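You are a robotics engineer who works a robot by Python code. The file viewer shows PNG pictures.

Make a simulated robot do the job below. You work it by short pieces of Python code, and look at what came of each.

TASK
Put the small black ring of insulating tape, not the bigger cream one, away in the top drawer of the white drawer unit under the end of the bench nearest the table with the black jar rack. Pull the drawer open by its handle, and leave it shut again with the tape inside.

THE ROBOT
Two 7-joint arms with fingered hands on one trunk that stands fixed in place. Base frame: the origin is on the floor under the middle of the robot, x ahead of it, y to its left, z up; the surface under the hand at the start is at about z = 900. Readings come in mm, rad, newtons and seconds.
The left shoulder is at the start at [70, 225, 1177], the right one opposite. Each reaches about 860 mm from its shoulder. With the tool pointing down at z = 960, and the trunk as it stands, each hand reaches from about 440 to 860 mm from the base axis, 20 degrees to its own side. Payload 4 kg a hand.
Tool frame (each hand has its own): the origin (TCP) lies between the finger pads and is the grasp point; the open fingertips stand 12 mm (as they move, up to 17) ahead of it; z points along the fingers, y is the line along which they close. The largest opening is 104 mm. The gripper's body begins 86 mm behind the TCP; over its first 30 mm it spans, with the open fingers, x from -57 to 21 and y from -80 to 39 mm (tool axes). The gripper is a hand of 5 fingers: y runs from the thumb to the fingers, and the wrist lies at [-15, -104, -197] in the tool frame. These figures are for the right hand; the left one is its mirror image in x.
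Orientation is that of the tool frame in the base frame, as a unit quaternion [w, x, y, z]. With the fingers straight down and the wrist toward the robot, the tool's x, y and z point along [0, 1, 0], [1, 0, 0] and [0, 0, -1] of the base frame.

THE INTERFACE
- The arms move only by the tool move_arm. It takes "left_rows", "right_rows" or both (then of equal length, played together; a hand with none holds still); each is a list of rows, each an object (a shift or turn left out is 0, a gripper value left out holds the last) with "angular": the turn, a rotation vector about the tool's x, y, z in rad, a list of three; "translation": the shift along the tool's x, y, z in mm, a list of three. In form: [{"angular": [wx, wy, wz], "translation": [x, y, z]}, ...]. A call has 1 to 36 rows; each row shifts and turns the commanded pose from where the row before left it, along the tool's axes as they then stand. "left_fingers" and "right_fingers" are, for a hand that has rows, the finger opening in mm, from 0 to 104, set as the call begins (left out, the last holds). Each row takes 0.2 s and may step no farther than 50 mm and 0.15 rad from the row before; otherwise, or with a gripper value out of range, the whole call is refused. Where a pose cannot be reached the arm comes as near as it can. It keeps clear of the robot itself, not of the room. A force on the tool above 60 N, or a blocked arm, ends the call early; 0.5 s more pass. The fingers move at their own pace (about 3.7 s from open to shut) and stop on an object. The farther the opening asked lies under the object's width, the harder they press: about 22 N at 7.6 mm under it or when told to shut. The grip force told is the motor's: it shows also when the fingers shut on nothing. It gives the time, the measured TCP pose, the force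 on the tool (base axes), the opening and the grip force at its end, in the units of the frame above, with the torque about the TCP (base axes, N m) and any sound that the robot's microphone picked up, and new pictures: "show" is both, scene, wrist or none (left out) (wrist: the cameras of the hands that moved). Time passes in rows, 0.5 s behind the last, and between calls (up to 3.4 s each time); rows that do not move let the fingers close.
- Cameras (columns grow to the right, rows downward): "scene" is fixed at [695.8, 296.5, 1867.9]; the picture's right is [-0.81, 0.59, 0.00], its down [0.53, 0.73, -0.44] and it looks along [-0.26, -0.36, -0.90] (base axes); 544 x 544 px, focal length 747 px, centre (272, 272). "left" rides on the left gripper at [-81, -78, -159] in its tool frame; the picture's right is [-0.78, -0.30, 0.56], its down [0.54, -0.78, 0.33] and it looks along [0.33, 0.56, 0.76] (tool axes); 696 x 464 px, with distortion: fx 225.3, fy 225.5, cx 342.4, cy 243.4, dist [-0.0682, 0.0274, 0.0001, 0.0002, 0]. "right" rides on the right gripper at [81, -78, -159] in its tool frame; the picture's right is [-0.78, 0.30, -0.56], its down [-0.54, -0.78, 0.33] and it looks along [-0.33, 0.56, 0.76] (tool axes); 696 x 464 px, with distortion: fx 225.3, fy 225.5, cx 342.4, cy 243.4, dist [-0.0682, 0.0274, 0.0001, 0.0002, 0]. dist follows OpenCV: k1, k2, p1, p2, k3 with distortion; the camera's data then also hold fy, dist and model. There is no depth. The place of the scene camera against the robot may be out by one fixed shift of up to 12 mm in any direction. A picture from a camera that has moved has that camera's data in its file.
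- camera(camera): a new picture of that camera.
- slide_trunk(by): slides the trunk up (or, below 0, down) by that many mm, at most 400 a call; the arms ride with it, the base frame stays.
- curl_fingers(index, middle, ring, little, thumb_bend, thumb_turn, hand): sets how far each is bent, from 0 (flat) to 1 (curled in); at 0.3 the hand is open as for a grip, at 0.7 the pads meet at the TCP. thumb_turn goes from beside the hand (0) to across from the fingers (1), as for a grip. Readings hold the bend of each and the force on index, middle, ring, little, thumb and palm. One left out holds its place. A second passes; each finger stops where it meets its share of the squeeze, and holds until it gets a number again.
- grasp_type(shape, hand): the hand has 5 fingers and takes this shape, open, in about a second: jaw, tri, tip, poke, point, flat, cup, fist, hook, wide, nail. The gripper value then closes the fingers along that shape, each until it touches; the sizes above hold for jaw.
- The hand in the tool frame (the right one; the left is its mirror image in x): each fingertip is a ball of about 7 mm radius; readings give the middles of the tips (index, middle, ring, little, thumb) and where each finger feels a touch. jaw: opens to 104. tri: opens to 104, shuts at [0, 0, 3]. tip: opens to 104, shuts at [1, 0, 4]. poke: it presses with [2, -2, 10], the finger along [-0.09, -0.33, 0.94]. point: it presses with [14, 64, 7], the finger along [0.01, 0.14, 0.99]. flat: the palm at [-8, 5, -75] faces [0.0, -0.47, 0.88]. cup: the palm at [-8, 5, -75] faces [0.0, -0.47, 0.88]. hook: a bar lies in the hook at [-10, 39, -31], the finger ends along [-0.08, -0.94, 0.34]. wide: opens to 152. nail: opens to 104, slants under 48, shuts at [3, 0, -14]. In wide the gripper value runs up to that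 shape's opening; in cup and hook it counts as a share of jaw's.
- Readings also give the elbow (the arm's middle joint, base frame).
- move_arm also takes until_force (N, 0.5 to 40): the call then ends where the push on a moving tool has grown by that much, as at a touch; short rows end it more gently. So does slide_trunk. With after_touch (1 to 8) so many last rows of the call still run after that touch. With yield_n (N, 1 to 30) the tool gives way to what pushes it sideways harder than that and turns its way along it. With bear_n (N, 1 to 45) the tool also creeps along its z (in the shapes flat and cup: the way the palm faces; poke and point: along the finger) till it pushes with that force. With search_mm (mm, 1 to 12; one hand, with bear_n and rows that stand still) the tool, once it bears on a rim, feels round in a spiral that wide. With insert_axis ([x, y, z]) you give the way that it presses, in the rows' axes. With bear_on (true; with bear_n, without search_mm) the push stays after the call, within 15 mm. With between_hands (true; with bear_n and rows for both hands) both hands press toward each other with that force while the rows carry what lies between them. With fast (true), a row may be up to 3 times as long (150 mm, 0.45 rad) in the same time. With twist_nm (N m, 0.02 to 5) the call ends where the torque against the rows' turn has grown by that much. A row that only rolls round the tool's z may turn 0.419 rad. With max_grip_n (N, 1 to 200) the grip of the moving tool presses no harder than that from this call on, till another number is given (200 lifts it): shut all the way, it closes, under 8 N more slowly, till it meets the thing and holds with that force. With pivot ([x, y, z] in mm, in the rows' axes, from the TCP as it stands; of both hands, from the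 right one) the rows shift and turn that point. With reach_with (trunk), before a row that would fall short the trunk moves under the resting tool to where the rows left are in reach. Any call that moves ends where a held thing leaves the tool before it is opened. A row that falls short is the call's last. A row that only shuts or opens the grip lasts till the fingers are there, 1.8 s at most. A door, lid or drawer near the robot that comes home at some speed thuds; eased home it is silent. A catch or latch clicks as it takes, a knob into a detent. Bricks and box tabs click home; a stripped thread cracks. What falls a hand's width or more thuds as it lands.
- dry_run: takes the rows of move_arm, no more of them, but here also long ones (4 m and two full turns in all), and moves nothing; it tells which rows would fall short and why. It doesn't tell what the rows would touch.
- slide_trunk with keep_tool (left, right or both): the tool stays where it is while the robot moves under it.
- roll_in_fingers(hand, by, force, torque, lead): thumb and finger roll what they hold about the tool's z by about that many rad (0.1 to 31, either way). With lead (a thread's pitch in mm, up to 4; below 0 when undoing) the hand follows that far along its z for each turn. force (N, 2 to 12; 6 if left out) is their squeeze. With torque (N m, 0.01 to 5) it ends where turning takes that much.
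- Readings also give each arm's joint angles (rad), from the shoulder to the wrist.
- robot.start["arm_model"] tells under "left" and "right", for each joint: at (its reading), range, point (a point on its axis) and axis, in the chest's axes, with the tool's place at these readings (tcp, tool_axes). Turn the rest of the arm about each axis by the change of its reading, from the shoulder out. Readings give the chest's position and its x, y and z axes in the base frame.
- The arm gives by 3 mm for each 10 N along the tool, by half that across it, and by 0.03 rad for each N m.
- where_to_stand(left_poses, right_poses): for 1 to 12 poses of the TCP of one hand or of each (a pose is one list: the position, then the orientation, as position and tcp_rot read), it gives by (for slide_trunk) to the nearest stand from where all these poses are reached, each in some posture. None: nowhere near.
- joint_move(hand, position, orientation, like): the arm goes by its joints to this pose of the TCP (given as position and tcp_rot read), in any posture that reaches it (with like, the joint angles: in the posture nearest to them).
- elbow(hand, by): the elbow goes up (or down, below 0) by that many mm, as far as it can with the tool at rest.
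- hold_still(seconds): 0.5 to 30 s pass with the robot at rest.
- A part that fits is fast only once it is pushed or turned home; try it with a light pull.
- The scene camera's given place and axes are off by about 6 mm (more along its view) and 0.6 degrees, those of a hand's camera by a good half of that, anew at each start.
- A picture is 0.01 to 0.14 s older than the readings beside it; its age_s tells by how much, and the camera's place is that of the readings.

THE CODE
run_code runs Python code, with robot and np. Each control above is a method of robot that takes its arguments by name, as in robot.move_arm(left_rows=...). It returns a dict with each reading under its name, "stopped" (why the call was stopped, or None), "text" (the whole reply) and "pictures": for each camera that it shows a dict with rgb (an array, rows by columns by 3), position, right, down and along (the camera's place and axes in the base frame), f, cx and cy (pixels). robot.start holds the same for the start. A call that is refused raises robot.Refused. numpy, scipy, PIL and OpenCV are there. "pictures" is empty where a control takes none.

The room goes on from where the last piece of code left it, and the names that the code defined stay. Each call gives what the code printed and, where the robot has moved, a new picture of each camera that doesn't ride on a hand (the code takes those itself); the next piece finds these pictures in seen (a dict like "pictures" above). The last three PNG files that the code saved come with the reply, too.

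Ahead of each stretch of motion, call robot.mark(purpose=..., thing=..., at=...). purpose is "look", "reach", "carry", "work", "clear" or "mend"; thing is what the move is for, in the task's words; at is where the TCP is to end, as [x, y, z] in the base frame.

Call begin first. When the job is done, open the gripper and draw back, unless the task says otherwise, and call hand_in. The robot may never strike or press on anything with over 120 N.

Request:
begin()

```text
The code runs in /workdir/runs/start0.
time: 0.0
left_position: [549.6, 264.5, 1100.0]
left_tcp_rot: [0.0, 0.706, 0.708, 0.0]
left_wrist_force: [-0.4, 0.4, 0.9]
left_wrist_torque: [0.01, 0.01, 0.02]
left_gripper_width: 103.7
left_grasp_force: 0.0
left_shape: jaw
left_bend: [0.3, 0.3, 0.3, 0.3, 0.3, 0.97]
left_finger forces: [0.0, 0.0, 0.0, 0.0, 0.1, 0.0]
left_fingertips: [[-5.7, 57.8, 2.1], [10.2, 59.4, 4.2], [28.2, 60.1, 0.4], [43.2, 56.8, -18.4], [0.1, -59.8, 2.3]]
left_joint angles: [1.025, 0.637, -0.354, 1.927, 0.785, -1.99, 0.539]
left_elbow: [309.4, 418.5, 1051.3]
right_position: [559.0, -210.8, 1128.7]
right_tcp_rot: [0.0, 0.707, 0.707, 0.0]
right_wrist_force: [0.1, 0.0, -0.3]
right_wrist_torque: [-0.02, -0.01, 0.02]
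right_gripper_width: 103.8
right_grasp_force: 0.1
right_shape: jaw
right_bend: [0.3, 0.3, 0.3, 0.3, 0.3, 0.97]
right_finger forces: [0.0, 0.0, 0.0, 0.1, 0.0, 0.0]
right_fingertips: [[5.5, 58.2, 2.5], [-10.6, 58.8, 4.4], [-28.7, 58.4, 0.6], [-43.1, 56.8, -19.0], [0.3, -58.6, 1.8]]
right_joint angles: [1.257, 0.639, -0.628, 1.871, 0.904, -1.943, 0.738]
right_elbow: [332.9, -412.0, 1108.0]
trunk travel left (down, up): [-672.0, 268.0]
chest position: [-0.1, 0.3, 1175.7]
chest axes: [[1.0, 0.0, -0.0002], [0.0, 1.0, 0.0], [0.0002, 0.0, 1.0]]
at 0 s; pictures: scene
```

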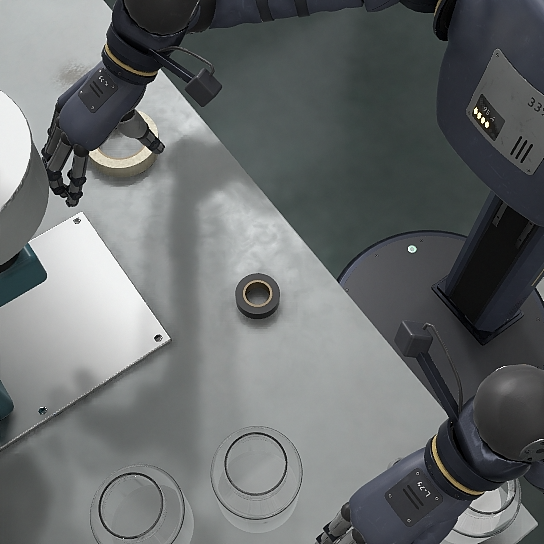

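```python
from PIL import Image
import json
print(robot.start.keys())
print(json.dumps(robot.start["arm_model"], default=str)[:4000])
P={}
for c in ["scene","left","right"]:
    r=robot.camera(camera=c)
    p=r["pictures"][c]
    P[c]=p
    print(c,{k:v for k,v in p.items() if k!='rgb'})
    im=Image.fromarray(np.asarray(p["rgb"]).astype(np.uint8))
    im=im.resize((im.width*2,im.height*2),Image.LANCZOS)
    im.save(f"{c}0.png")
```

```text
dict_keys(['stopped', 'text', 'time', 'left_position', 'left_tcp_rot', 'left_wrist_force', 'left_wrist_torque', 'left_gripper_width', 'left_grasp_force', 'left_shape', 'left_bend', 'left_finger forces', 'left_fingertips', 'left_joint angles', 'left_elbow', 'right_position', 'right_tcp_rot', 'right_wrist_force', 'right_wrist_torque', 'right_gripper_width', 'right_grasp_force', 'right_shape', 'right_bend', 'right_finger forces', 'right_fingertips', 'right_joint angles', 'right_elbow', 'trunk travel left (down, up)', 'chest position', 'chest axes', 'pictures', 'arm_model'])
{"left": {"at": [1.02451, 0.63617, -0.35378, 1.92719, 0.78487, -1.99037, 0.53913], "range": [[-1.15192, 2.96706], [-0.40143, 2.56563], [-2.56563, 2.56563], [0.03491, 2.51327], [-2.86234, 2.86234], [-2.00713, 2.00713], [-3.00197, 3.00197]], "point": [[69.8, 155.0, 0.1], [69.8, 225.0, 0.1], [137.8, 283.8, -41.3], [309.8, 415.5, -123.9], [365.2, 378.2, -47.8], [445.7, 279.4, 120.1], [478.7, 279.5, 76.2]], "axis": [[0.0, -1.0, 0.0], [0.5194, 0.0, 0.8545], [-0.6873, -0.5942, 0.4178], [0.2963, -0.7545, -0.5855], [-0.3816, 0.4685, -0.7968], [-0.409, -0.8586, -0.3089], [-0.6016, -0.0008, 0.7988]], "slides": [false, false, false, false, false, false, false], "tcp": [550.1, 264.6, -77.1], "tool_axes": [[-0.0012, 1.0, 0.0001], [1.0, 0.0012, -0.0003], [-0.0003, 0.0001, -1.0]]},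 "right": {"at": [1.25629, 0.63844, -0.62867, 1.87117, 0.90408, -1.94255, 0.73845], "range": [[-1.15192, 2.96706], [-0.40143, 2.56563], [-2.56563, 2.56563], [0.03491, 2.51327], [-2.86234, 2.86234], [-2.00713, 2.00713], [-3.00197, 3.00197]], "point": [[69.8, -155.0, 0.1], [69.8, -225.0, 0.1], [145.4, -284.0, -24.5], [333.5, -412.2, -68.6], [384.4, -358.6, 0.5], [454.2, -226.3, 149.0], [487.3, -226.3, 105.1]], "axis": [[0.0, -1.0, 0.0], [-0.3091, 0.0, -0.951], [0.7637, -0.5959, -0.2483], [-0.2766, -0.6496, 0.7082], [0.3312, 0.6274, 0.7048], [0.5379, -0.7392, 0.4053], [0.602, 0.0002, -0.7985]], "slides": [false, false, false, false, false, false, false], "tcp": [558.6, -211.3, -48.2], "tool_axes": [[-0.0005, 1.0, -0.0001], [1.0, 0.0005, 0.0002], [0.0002, -0.0001, -1.0]]}}
scene {'position': array([ 695.8,  296.5, 1867.9]), 'right': array([-0.81  ,  0.5865,  0.    ]), 'down': array([ 0.526 ,  0.7265, -0.4421]), 'along': array([-0.2593, -0.3581, -0.897 ]), 'f': 747.3, 'cx': 272.0, 'cy': 272.0, 'age_s': 0.097}
left {'position': array([ 472.3,  183.7, 1258.5]), 'right': array([-0.2959, -0.7767, -0.5562]), 'down': array([-0.7777,  0.534 , -0.3319]), 'along': array([ 0.5547,  0.3343, -0.7619]), 'f': 225.3, 'cx': 342.4, 'cy': 243.4, 'fy': 225.5, 'dist': array([-0.0682,  0.0274,  0.0001,  0.0002,  0.    ]), 'model': 'radial', 'age_s': 0.119}
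right {'position': array([ 481.4, -129.9, 1287.4]), 'right': array([ 0.2974, -0.7749,  0.5578]), 'down': array([-0.7755, -0.5368, -0.3323]), 'along': array([ 0.557 , -0.3337, -0.7605]), 'f': 225.3, 'cx': 342.4, 'cy': 243.4, 'fy': 225.5, 'dist': array([-0.0682,  0.0274,  0.0001,  0.0002,  0.    ]), 'model': 'radial', 'age_s': 0.087}
at 0 s; pictures: scene0.png, left0.png, right0.png
```

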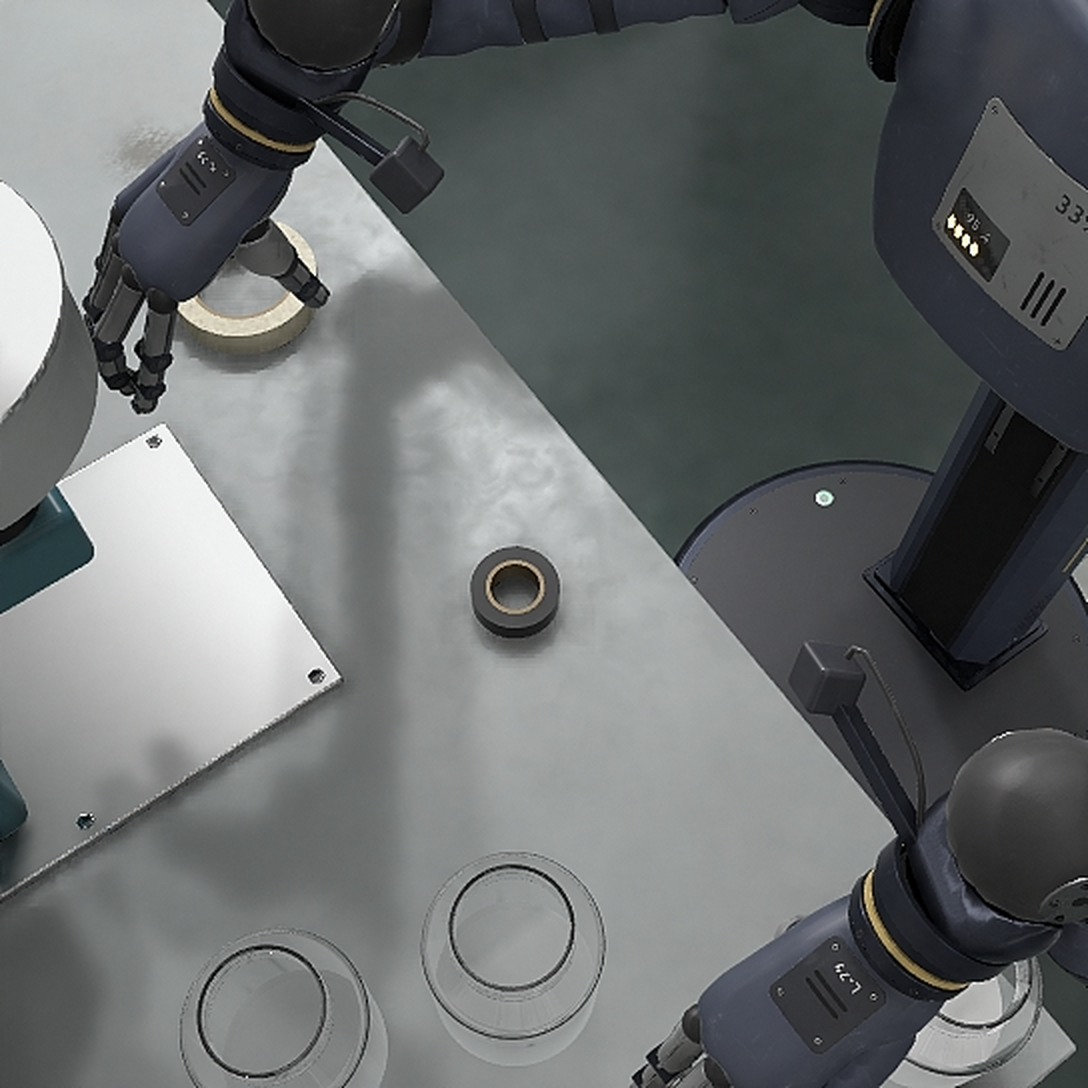

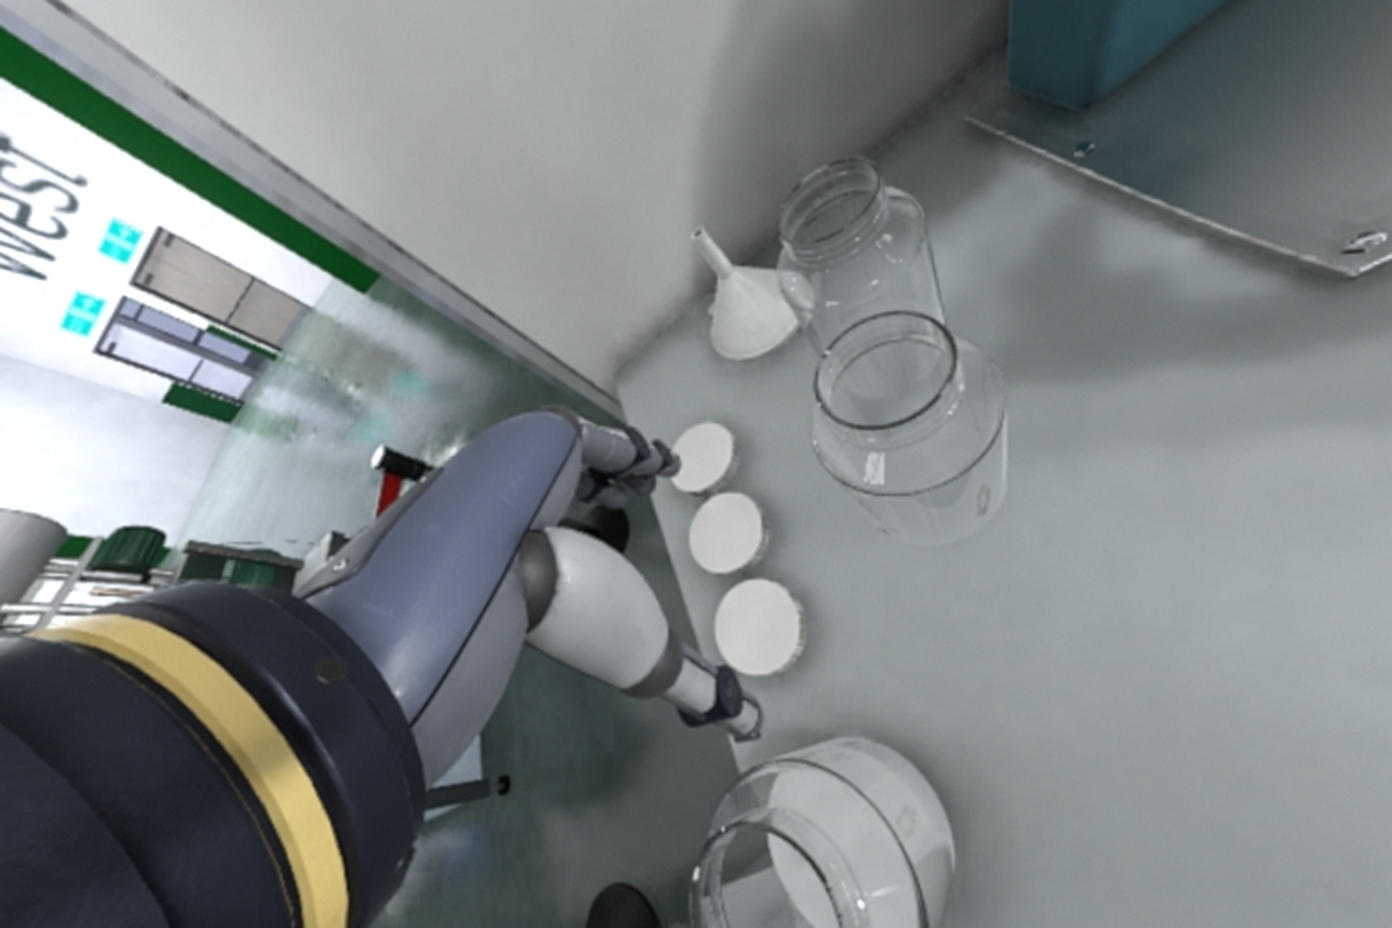

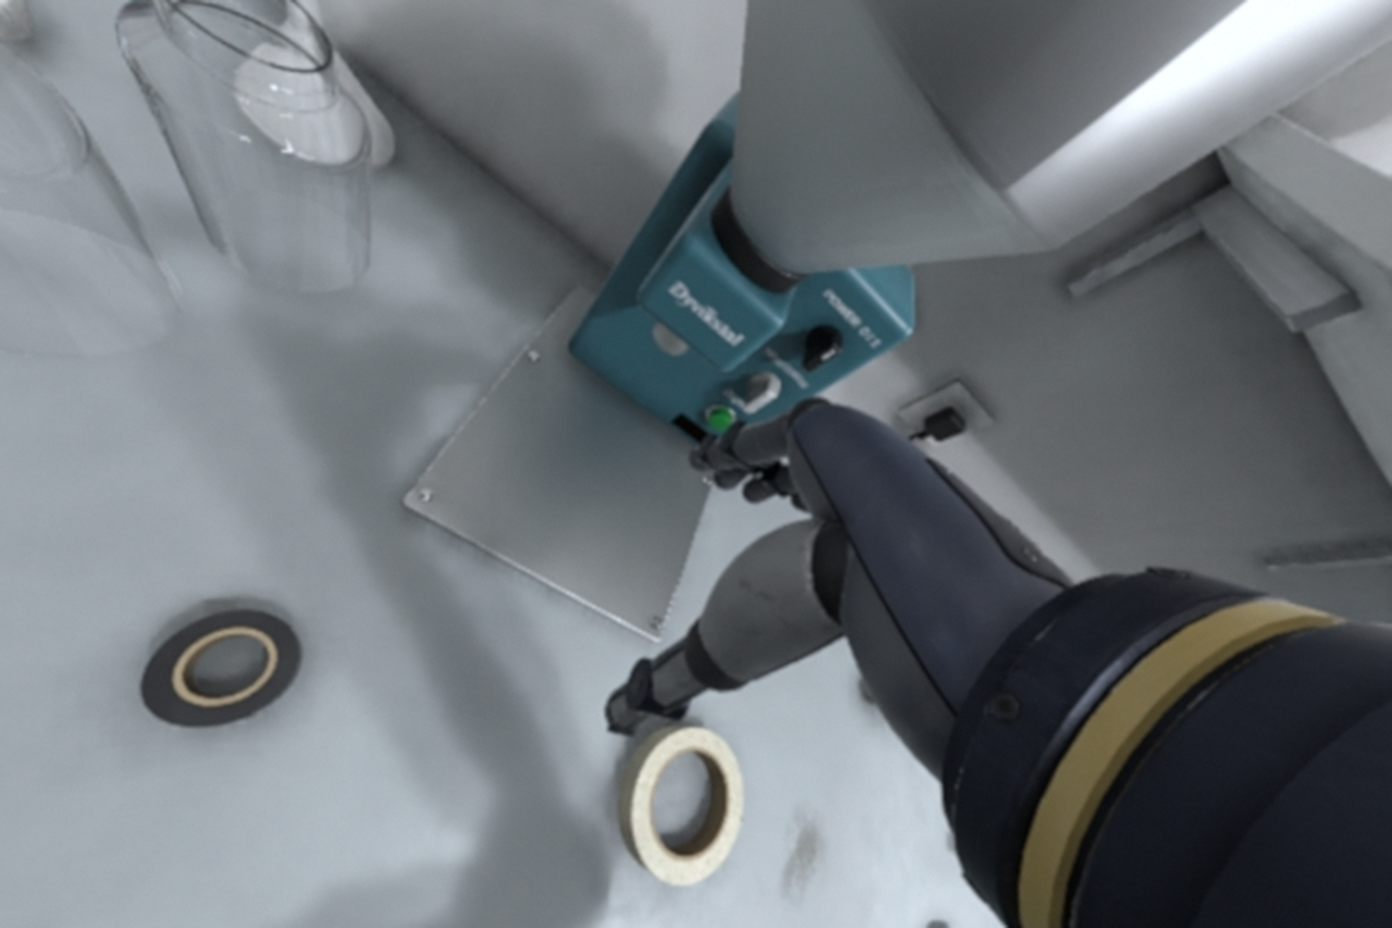

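```python
import cv2
from scipy.spatial.transform import Rotation as Rot
def Kof(p):
    return np.array([[p['f'],0,p['cx']],[0,p.get('fy',p['f']),p['cy']],[0,0,1.]]), np.array(p.get('dist',np.zeros(5)),float)
def Rof(p):
    return np.stack([p['right'],p['down'],p['along']],1).astype(float)
def ray(p,u,v):
    K,D=Kof(p)
    n=cv2.undistortPointsIter(np.array([[[u,v]]],float),K,D,None,None,(3,100,1e-9))[0,0]
    d=Rof(p)@np.array([n[0],n[1],1.]); return d/np.linalg.norm(d)
def hit(p,u,v,val,ax=2):
    d=ray(p,u,v); o=np.array(p['position'],float); return o+d*(val-o[ax])/d[ax]
def proj(p,X):
    X=np.asarray(X,float); K,D=Kof(p)
    c=(X-np.array(p['position']))@Rof(p)
    z=c[...,2]; zz=np.where(z>1e-6,z,1e-6)
    x=c[...,0]/zz;y=c[...,1]/zz;r2=x*x+y*y
    k=1+D[0]*r2+D[1]*r2*r2
    xd=x*k+2*D[2]*x*y+D[3]*(r2+2*x*x); yd=y*k+D[2]*(r2+2*y*y)+2*D[3]*x*y
    u=K[0,0]*xd+K[0,2]; v=K[1,1]*yd+K[1,2]
    bad=(z<=1e-6)|(r2>9)
    return np.stack([np.where(bad,-1e4,u),np.where(bad,-1e4,v)],-1)
def tri(obs):
    A=np.zeros((3,3));b=np.zeros(3)
    for p,u,v in obs:
        d=ray(p,u,v);M=np.eye(3)-np.outer(d,d);A+=M;b+=M@np.array(p['position'])
    X=np.linalg.solve(A,b)
    return X,[float(np.linalg.norm(np.cross(X-p['position'],ray(p,u,v)))) for p,u,v in obs]
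def rgb(p): return np.asarray(p['rgb']).astype(np.uint8)
def ortho(p,z,xr,yr,s=1.0,grid=100):
    xs=np.arange(xr[1],xr[0],-s); ys=np.arange(yr[1],yr[0],-s)
    X,Y=np.meshgrid(xs,ys,indexing='ij')
    uv=proj(p,np.stack([X,Y,np.full_like(X,z,dtype=float)],-1)).astype(np.float32)
    im=cv2.remap(rgb(p),uv[...,0],uv[...,1],cv2.INTER_CUBIC)
    if grid:
        for x in range(int(np.ceil(xr[0]/grid)*grid),int(xr[1]),grid):
            r=int((xr[1]-x)/s); cv2.line(im,(0,r),(im.shape[1],r),(255,255,0),1); cv2.putText(im,f"x{x}",(2,r-2),0,0.45,(255,0,0),1)
        for y in range(int(np.ceil(yr[0]/grid)*grid),int(yr[1]),grid):
            c=int((yr[1]-y)/s); cv2.line(im,(c,0),(c,im.shape[0]),(255,255,0),1); cv2.putText(im,f"y{y}",(c+2,12),0,0.45,(255,0,0),1)
    return im
def pano(p,az=(180,-180),el=(30,-90),s=0.25):
    A,E=np.meshgrid(np.radians(np.arange(az[0],az[1],-s)),np.radians(np.arange(el[0],el[1],-s)))
    d=np.stack([np.cos(E)*np.cos(A),np.cos(E)*np.sin(A),np.sin(E)],-1)
    uv=proj(p,p['position']+1000*d).astype(np.float32)
    return cv2.remap(rgb(p),uv[...,0],uv[...,1],cv2.INTER_CUBIC)
def save(im,n): Image.fromarray(im).save(n)
def big(p,n,k=2,box=None):
    im=Image.fromarray(rgb(p))
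    if box: im=im.crop(box)
    im.resize((int(im.width*k),int(im.height*k)),Image.LANCZOS).save(n)
save(ortho(P['scene'],900,(100,1000),(-700,600),1.0),'o1.png')
save(pano(P['left'],(150,-30),(25,-85),0.13),'o2.png')
save(pano(P['right'],(30,-150),(25,-85),0.13),'o3.png')
print(tri([(P['scene'],257.5,293.5),(P['right'],112,333)]))
for uv in [(105,0),(340,283),(440,420),(538,522),(520,543)]: print(uv,hit(P['scene'],*uv,900))
for uv in [(310,190),(368,375)]: print(uv,hit(P['left'],*uv,900))
```

```text
(array([460.58392481, -64.14587119, 927.41975235]), [0.9918280352561042, 0.9918280352560297])
(105, 0) [ 341.11091593 -694.42352665  900.        ]
(340, 283) [347.35591686 -18.49395783 900.        ]
(440, 420) [364.28179637 215.52477506 900.        ]
(538, 522) [351.53601484 383.29998782 900.        ]
(520, 543) [386.97237534 388.03686932 900.        ]
(310, 190) [937.99689693 373.80072238 900.        ]
(368, 375) [492.13641478 380.5952214  900.        ]
at 0 s; pictures: o1.png, o2.png, o3.png
```

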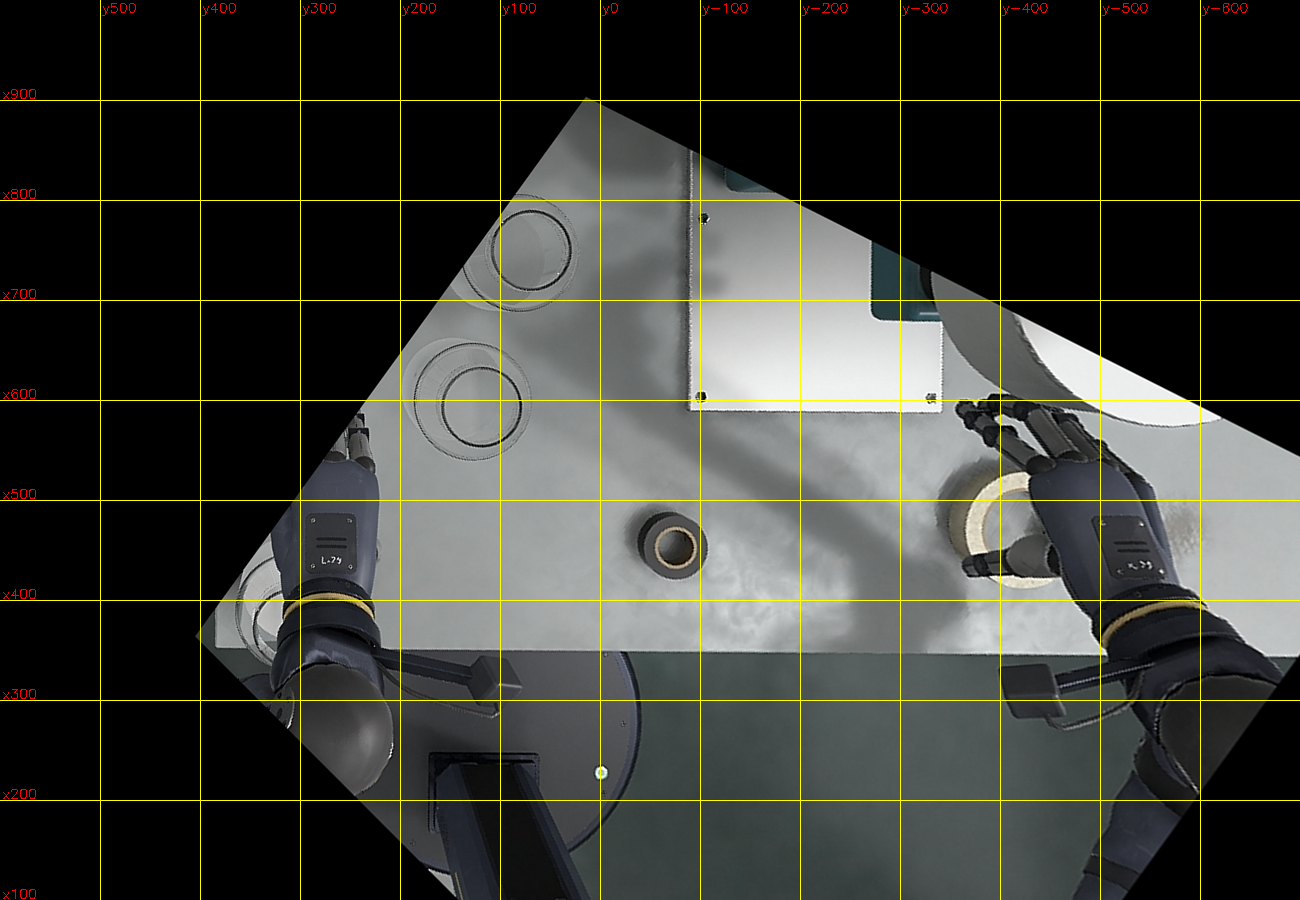

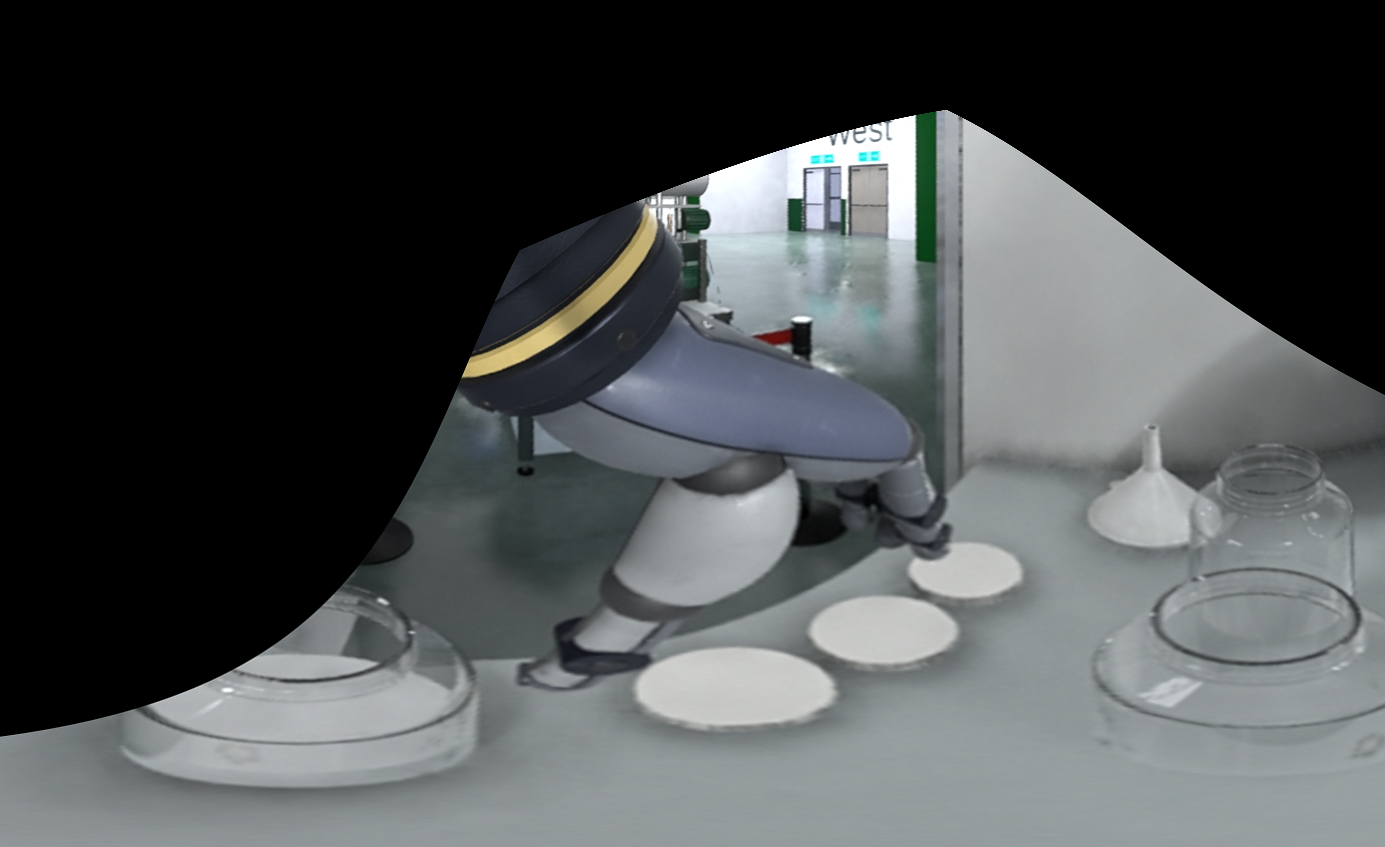

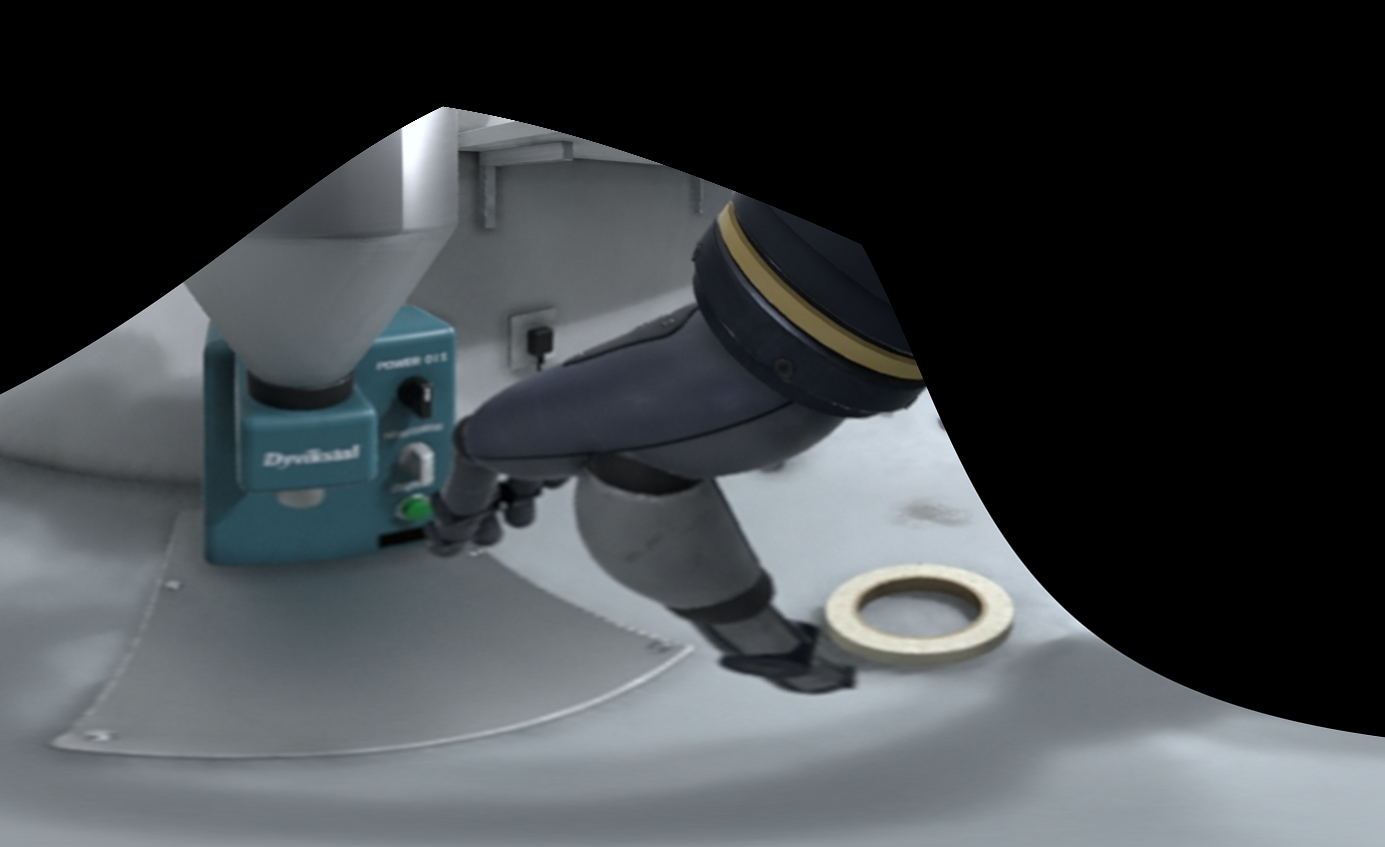

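```python
print('jar1 mouth',tri([(P['scene'],256,463),(P['left'],443,185)]))
print('jar2 mouth',tri([(P['scene'],131,505),(P['left'],416,100)]))
big(P['scene'],'c1.png',6,(380,400,544,544))
big(P['left'],'c2.png',5,(280,330,520,464))
big(P['left'],'c3.png',4,(0,200,330,464))
AM=robot.start['arm_model']
def fk(side,q,chest=np.array([0,0,1176.])):
    m=AM[side]; R=np.eye(3); t=np.zeros(3); pts=[]
    for i in range(7):
        a=np.array(m['axis'][i]);a/=np.linalg.norm(a); p=np.array(m['point'][i])
        pts.append(R@p+t+chest)
        Ri=Rot.from_rotvec(a*(q[i]-m['at'][i])).as_matrix()
        t=R@(p-Ri@p)+t; R=R@Ri
    return R@np.array(m['tcp'])+t+chest, R@np.array(m['tool_axes']).T, np.array(pts)
print(fk('left',robot.start['left_joint angles']))
```

```text
jar1 mouth (array([ 609.31427284,  148.29644111, 1055.46004627]), [0.5794871007292101, 0.5794871007292604])
jar2 mouth (array([ 741.03305234,  106.38607855, 1054.70030391]), [0.2425257306218397, 0.2425257306218288])
(array([ 550.17249869,  264.91306853, 1099.0983435 ]), array([[-1.60715017e-03,  9.99999459e-01,  1.72430254e-04],
       [ 9.99999307e-01,  1.60703343e-03,  5.03113741e-04],
       [ 5.02476317e-04,  1.73118697e-04, -9.99999909e-01]]), array([[  69.8       ,  155.        , 1176.1       ],
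       [  69.8       ,  225.        , 1176.1       ],
       [ 137.77853785,  283.86605711, 1134.75866823],
       [ 309.72680958,  415.72029563, 1052.29715215],
       [ 365.13756508,  378.42066664, 1128.38950296],
       [ 445.67332842,  279.59107279, 1296.25493181],
       [ 478.69401695,  279.72219646, 1252.37057314]]))
at 0 s; pictures: c1.png, c2.png, c3.png
```

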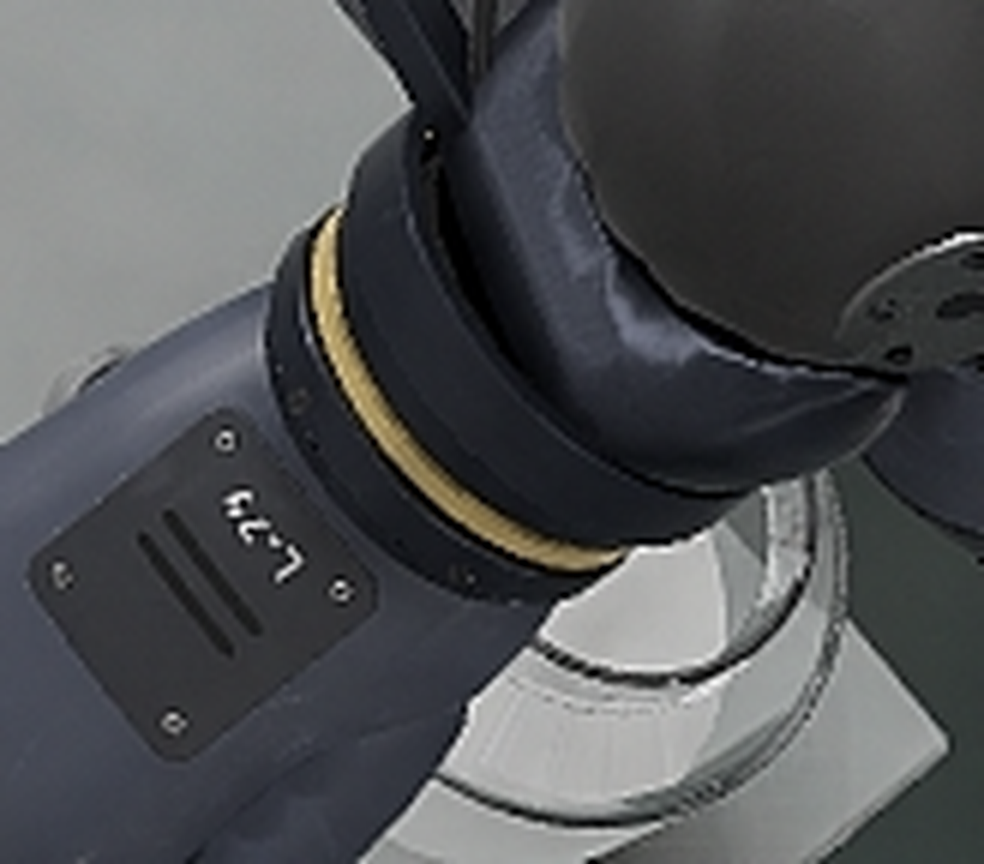

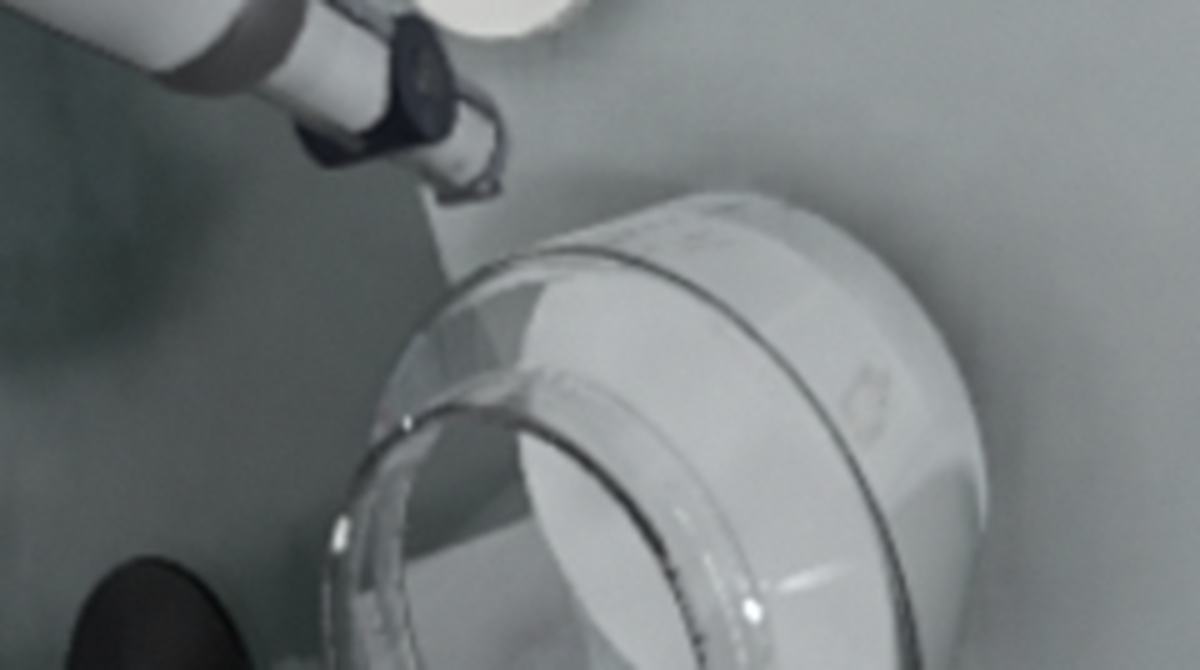

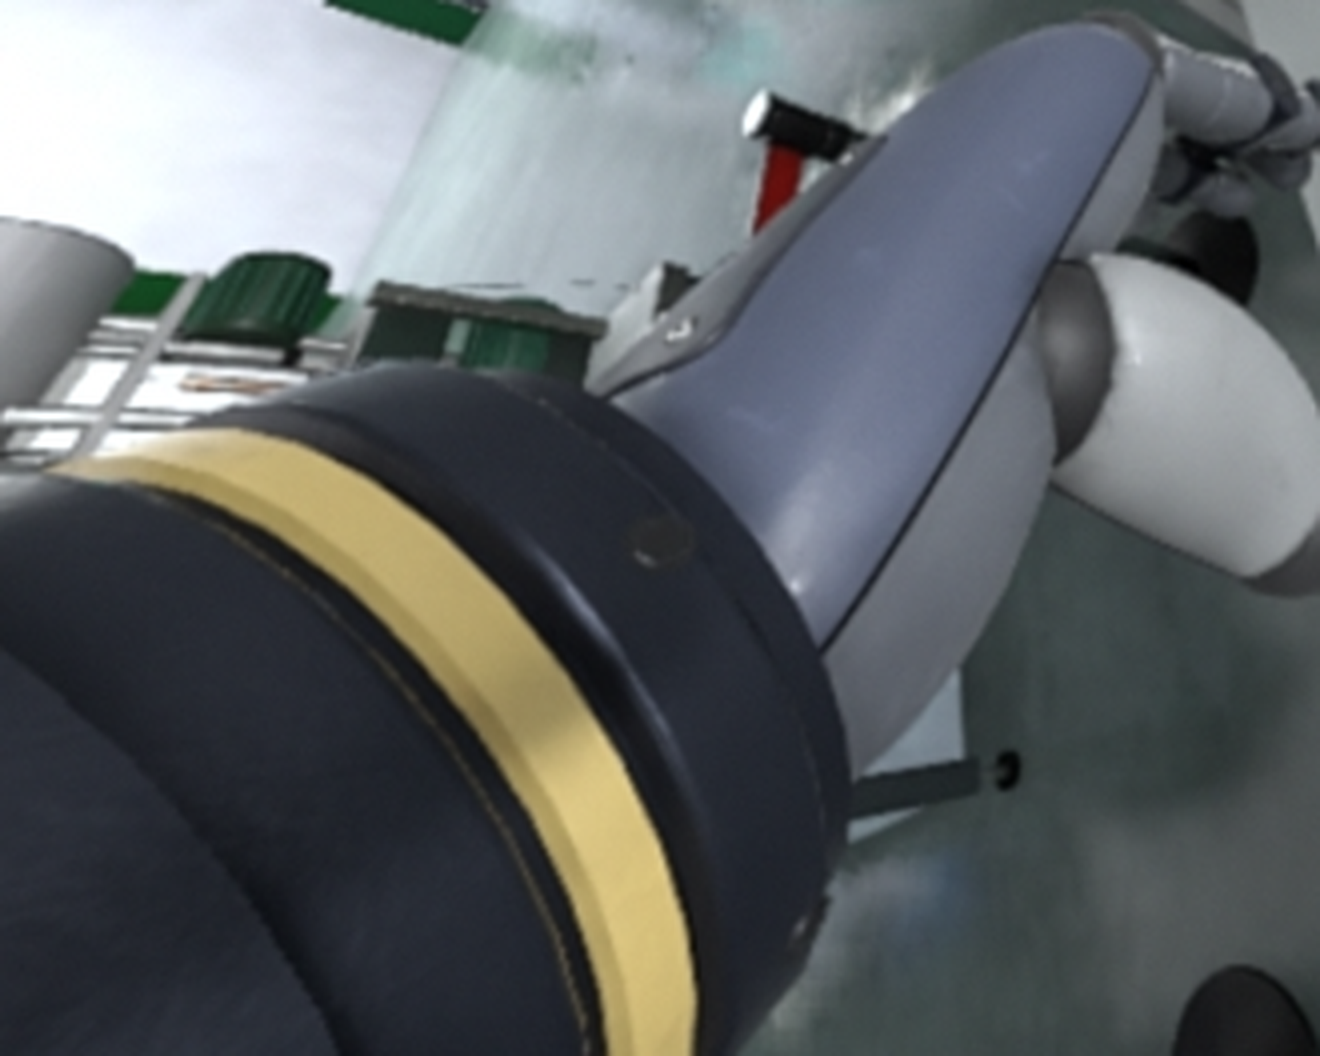

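```python
from scipy.spatial.transform import Slerp, RotationSpline
from scipy.interpolate import CubicSpline, PchipInterpolator
S=dict(robot.start)
def q2R(q): return Rot.from_quat([q[1],q[2],q[3],q[0]]).as_matrix()
def R2q(R):
    x,y,z,w=Rot.from_matrix(R).as_quat(); return [float(w),float(x),float(y),float(z)]
def pose(side): return np.array(S[side+'_position'],float), q2R(S[side+'_tcp_rot'])
RD=np.array([[0,1,0],[1,0,0],[0,0,-1.]])
def Rz(d): return Rot.from_euler('z',d,degrees=True).as_matrix()
def Ry(d): return Rot.from_euler('y',d,degrees=True).as_matrix()
def Rx(d): return Rot.from_euler('x',d,degrees=True).as_matrix()
def path(start,wps,step=35,astep=0.12,n=None,ease=True):
    ps=np.array([start[0]]+[w[0] for w in wps],float); Rs=Rot.from_matrix([start[1]]+[w[1] for w in wps])
    d=np.maximum(np.linalg.norm(np.diff(ps,axis=0),axis=1)/step,(Rs[:-1].inv()*Rs[1:]).magnitude()/astep)
    t=np.r_[0,np.cumsum(np.maximum(d,1e-3))]
    if n is None: n=int(np.ceil(t[-1]))+(1 if ease else 0)
    w=np.ones(n)
    if ease and n>=3: w[0]=w[-1]=0.5
    u=np.clip(np.cumsum(w)/w.sum()*t[-1],0,t[-1])
    f=PchipInterpolator(t,ps); sl=Slerp(t,Rs)
    return [(f(x),sl(x).as_matrix()) for x in u]
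def rows(start,pl):
    out=[];p,R=start
    for p2,R2 in pl:
        out.append({'translation':[float(v) for v in R.T@(p2-p)],'angular':[float(v) for v in Rot.from_matrix(R.T@R2).as_rotvec()]}); p,R=p2,R2
    return out
def upd(r,show=('left','right')):
    S.update({k:v for k,v in r.items() if k not in('pictures',)})
    print('t',r.get('time'),'stopped',r.get('stopped'),{k:v for k,v in r.items() if 'sound' in k or 'heard' in k}, 'chest',r.get('chest position'))
    for s in show:
        for k in ['position','tcp_rot','wrist_force','wrist_torque','gripper_width','grasp_force','finger forces','fingertips','joint angles','elbow']:
            if s+'_'+k in r: print('  ',s,k,np.round(r[s+'_'+k],3).tolist())
    return r
print(hit(P['scene'],257.5,293.5,919),hit(P['right'],112,333,919))
Rr=Rz(85)@RD
pl=path(pose('right'),[(np.array([458,-66,990.]),Rr)])
rr=rows(pose('right'),pl); print(len(rr))
print(robot.dry_run(right_rows=rr)['text'])
```

```text
[457.51060695 -67.09130214 919.        ] [461.05633612 -62.9589156  919.        ]
14
every row is in reach
right fingertips at the last pose, as now bent (base frame): [[457.0, -8.0, 987.0], [474.0, -8.0, 986.0], [491.0, -10.0, 990.0], [505.0, -13.0, 1009.0], [453.0, -125.0, 988.0]]
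at 0 s; pictures: scene
```

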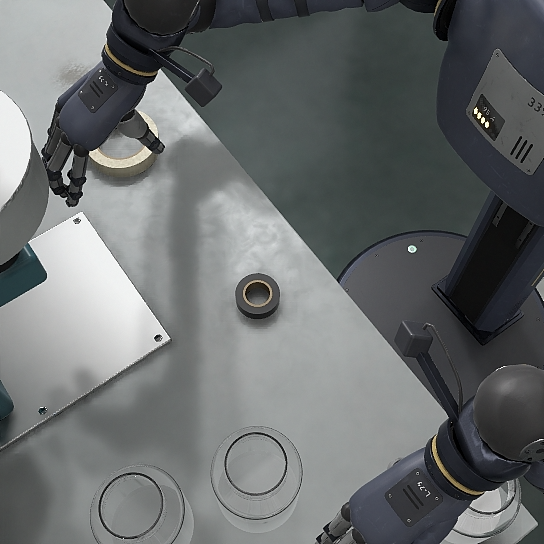

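```python
robot.mark(purpose="reach",thing="small black ring of insulating tape",at=[458,-66,919])
r=upd(robot.grasp_type(shape="tri",hand="right"),('right',))
Rr=Rz(85)@RD
pl=path(pose('right'),[(np.array([458,-66,990.]),Rr)])
r=upd(robot.move_arm(right_rows=rows(pose('right'),pl),right_fingers=86,show="wrist"),('right',))
print(r['text'])
R1=r['pictures']['right']; big(R1,'r1.png'); save(pano(R1,(170,-10),(25,-85),0.13),'r1p.png')
```

```text
t 0.9 stopped None {} chest [-0.1, 0.3, 1175.7]
   right position [558.9, -210.8, 1128.7]
   right tcp_rot [0.0, 0.707, 0.707, 0.0]
   right wrist_force [-0.1, -0.3, 0.1]
   right wrist_torque [-0.03, 0.03, 0.0]
   right gripper_width 102.4
   right grasp_force 0.1
   right finger forces [0.1, 0.0, 0.0, 0.1, 0.1, 0.1]
   right fingertips [[9.2, 58.2, 3.0], [-9.5, 58.9, 4.4], [-25.1, -7.0, -51.8], [-37.2, -7.8, -54.9], [0.3, -58.6, 1.8]]
   right joint angles [1.257, 0.639, -0.628, 1.871, 0.904, -1.943, 0.738]
   right elbow [332.9, -412.0, 1108.0]
t 4.2 stopped None {} chest [0.1, 0.1, 1176.9]
   right position [458.5, -67.4, 989.7]
   right tcp_rot [0.0, 0.042, 0.999, 0.002]
   right wrist_force [-0.6, 0.4, -0.6]
   right wrist_torque [0.03, 0.01, 0.03]
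   right gripper_width 86.7
   right grasp_force 0.0
   right finger forces [0.0, 0.0, 0.0, 0.1, 0.1, 0.0]
   right fingertips [[9.5, 50.4, 4.3], [-9.2, 50.6, 3.6], [-24.8, -7.8, -54.9], [-37.2, -7.6, -61.3], [-0.4, -51.0, 3.2]]
   right joint angles [0.993, 0.595, -0.794, 1.929, 1.484, -1.499, -0.375]
   right elbow [313.1, -395.9, 1036.5]
time: 4.2
left_position: [549.8, 264.6, 1099.9]
left_tcp_rot: [0.0, 0.706, 0.708, 0.0]
left_wrist_force: [0.8, -0.2, -0.1]
left_wrist_torque: [0.0, -0.03, -0.01]
left_gripper_width: 103.7
left_grasp_force: 0.1
left_shape: jaw
left_bend: [0.3, 0.3, 0.3, 0.3, 0.3, 0.97]
left_finger forces: [0.0, 0.0, 0.0, 0.1, 0.1, 0.1]
left_fingertips: [[-5.7, 57.8, 2.1], [10.2, 59.4, 4.2], [28.2, 60.1, 0.4], [43.2, 56.8, -18.4], [0.1, -59.8, 2.3]]
left_joint angles: [1.021, 0.637, -0.354, 1.927, 0.784, -1.988, 0.539]
left_elbow: [309.4, 418.5, 1051.3]
right_position: [458.5, -67.4, 989.7]
right_tcp_rot: [0.0, 0.042, 0.999, 0.002]
right_wrist_force: [-0.6, 0.4, -0.6]
right_wrist_torque: [0.03, 0.01, 0.03]
right_gripper_width: 86.7
right_grasp_force: 0.0
right_shape: tri
right_bend: [0.37, 0.37, 0.95, 0.96, 0.37, 0.98]
right_finger forces: [0.0, 0.0, 0.0, 0.1, 0.1, 0.0]
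right_fingertips: [[9.5, 50.4, 4.3], [-9.2, 50.6, 3.6], [-24.8, -7.8, -54.9], [-37.2, -7.6, -61.3], [-0.4, -51.0, 3.2]]
right_joint angles: [0.993, 0.595, -0.794, 1.929, 1.484, -1.499, -0.375]
right_elbow: [313.1, -395.9, 1036.5]
right joints allow a turn about the tool's z of: [2.967, -2.793]
trunk travel left (down, up): [-672.0, 268.0]
chest position: [0.1, 0.1, 1176.9]
chest axes: [[1.0, 0.0, -0.0002], [0.0, 1.0, -0.0001], [0.0002, 0.0001, 1.0]]
at 4 s; pictures: scene, r1.png, r1p.png
```

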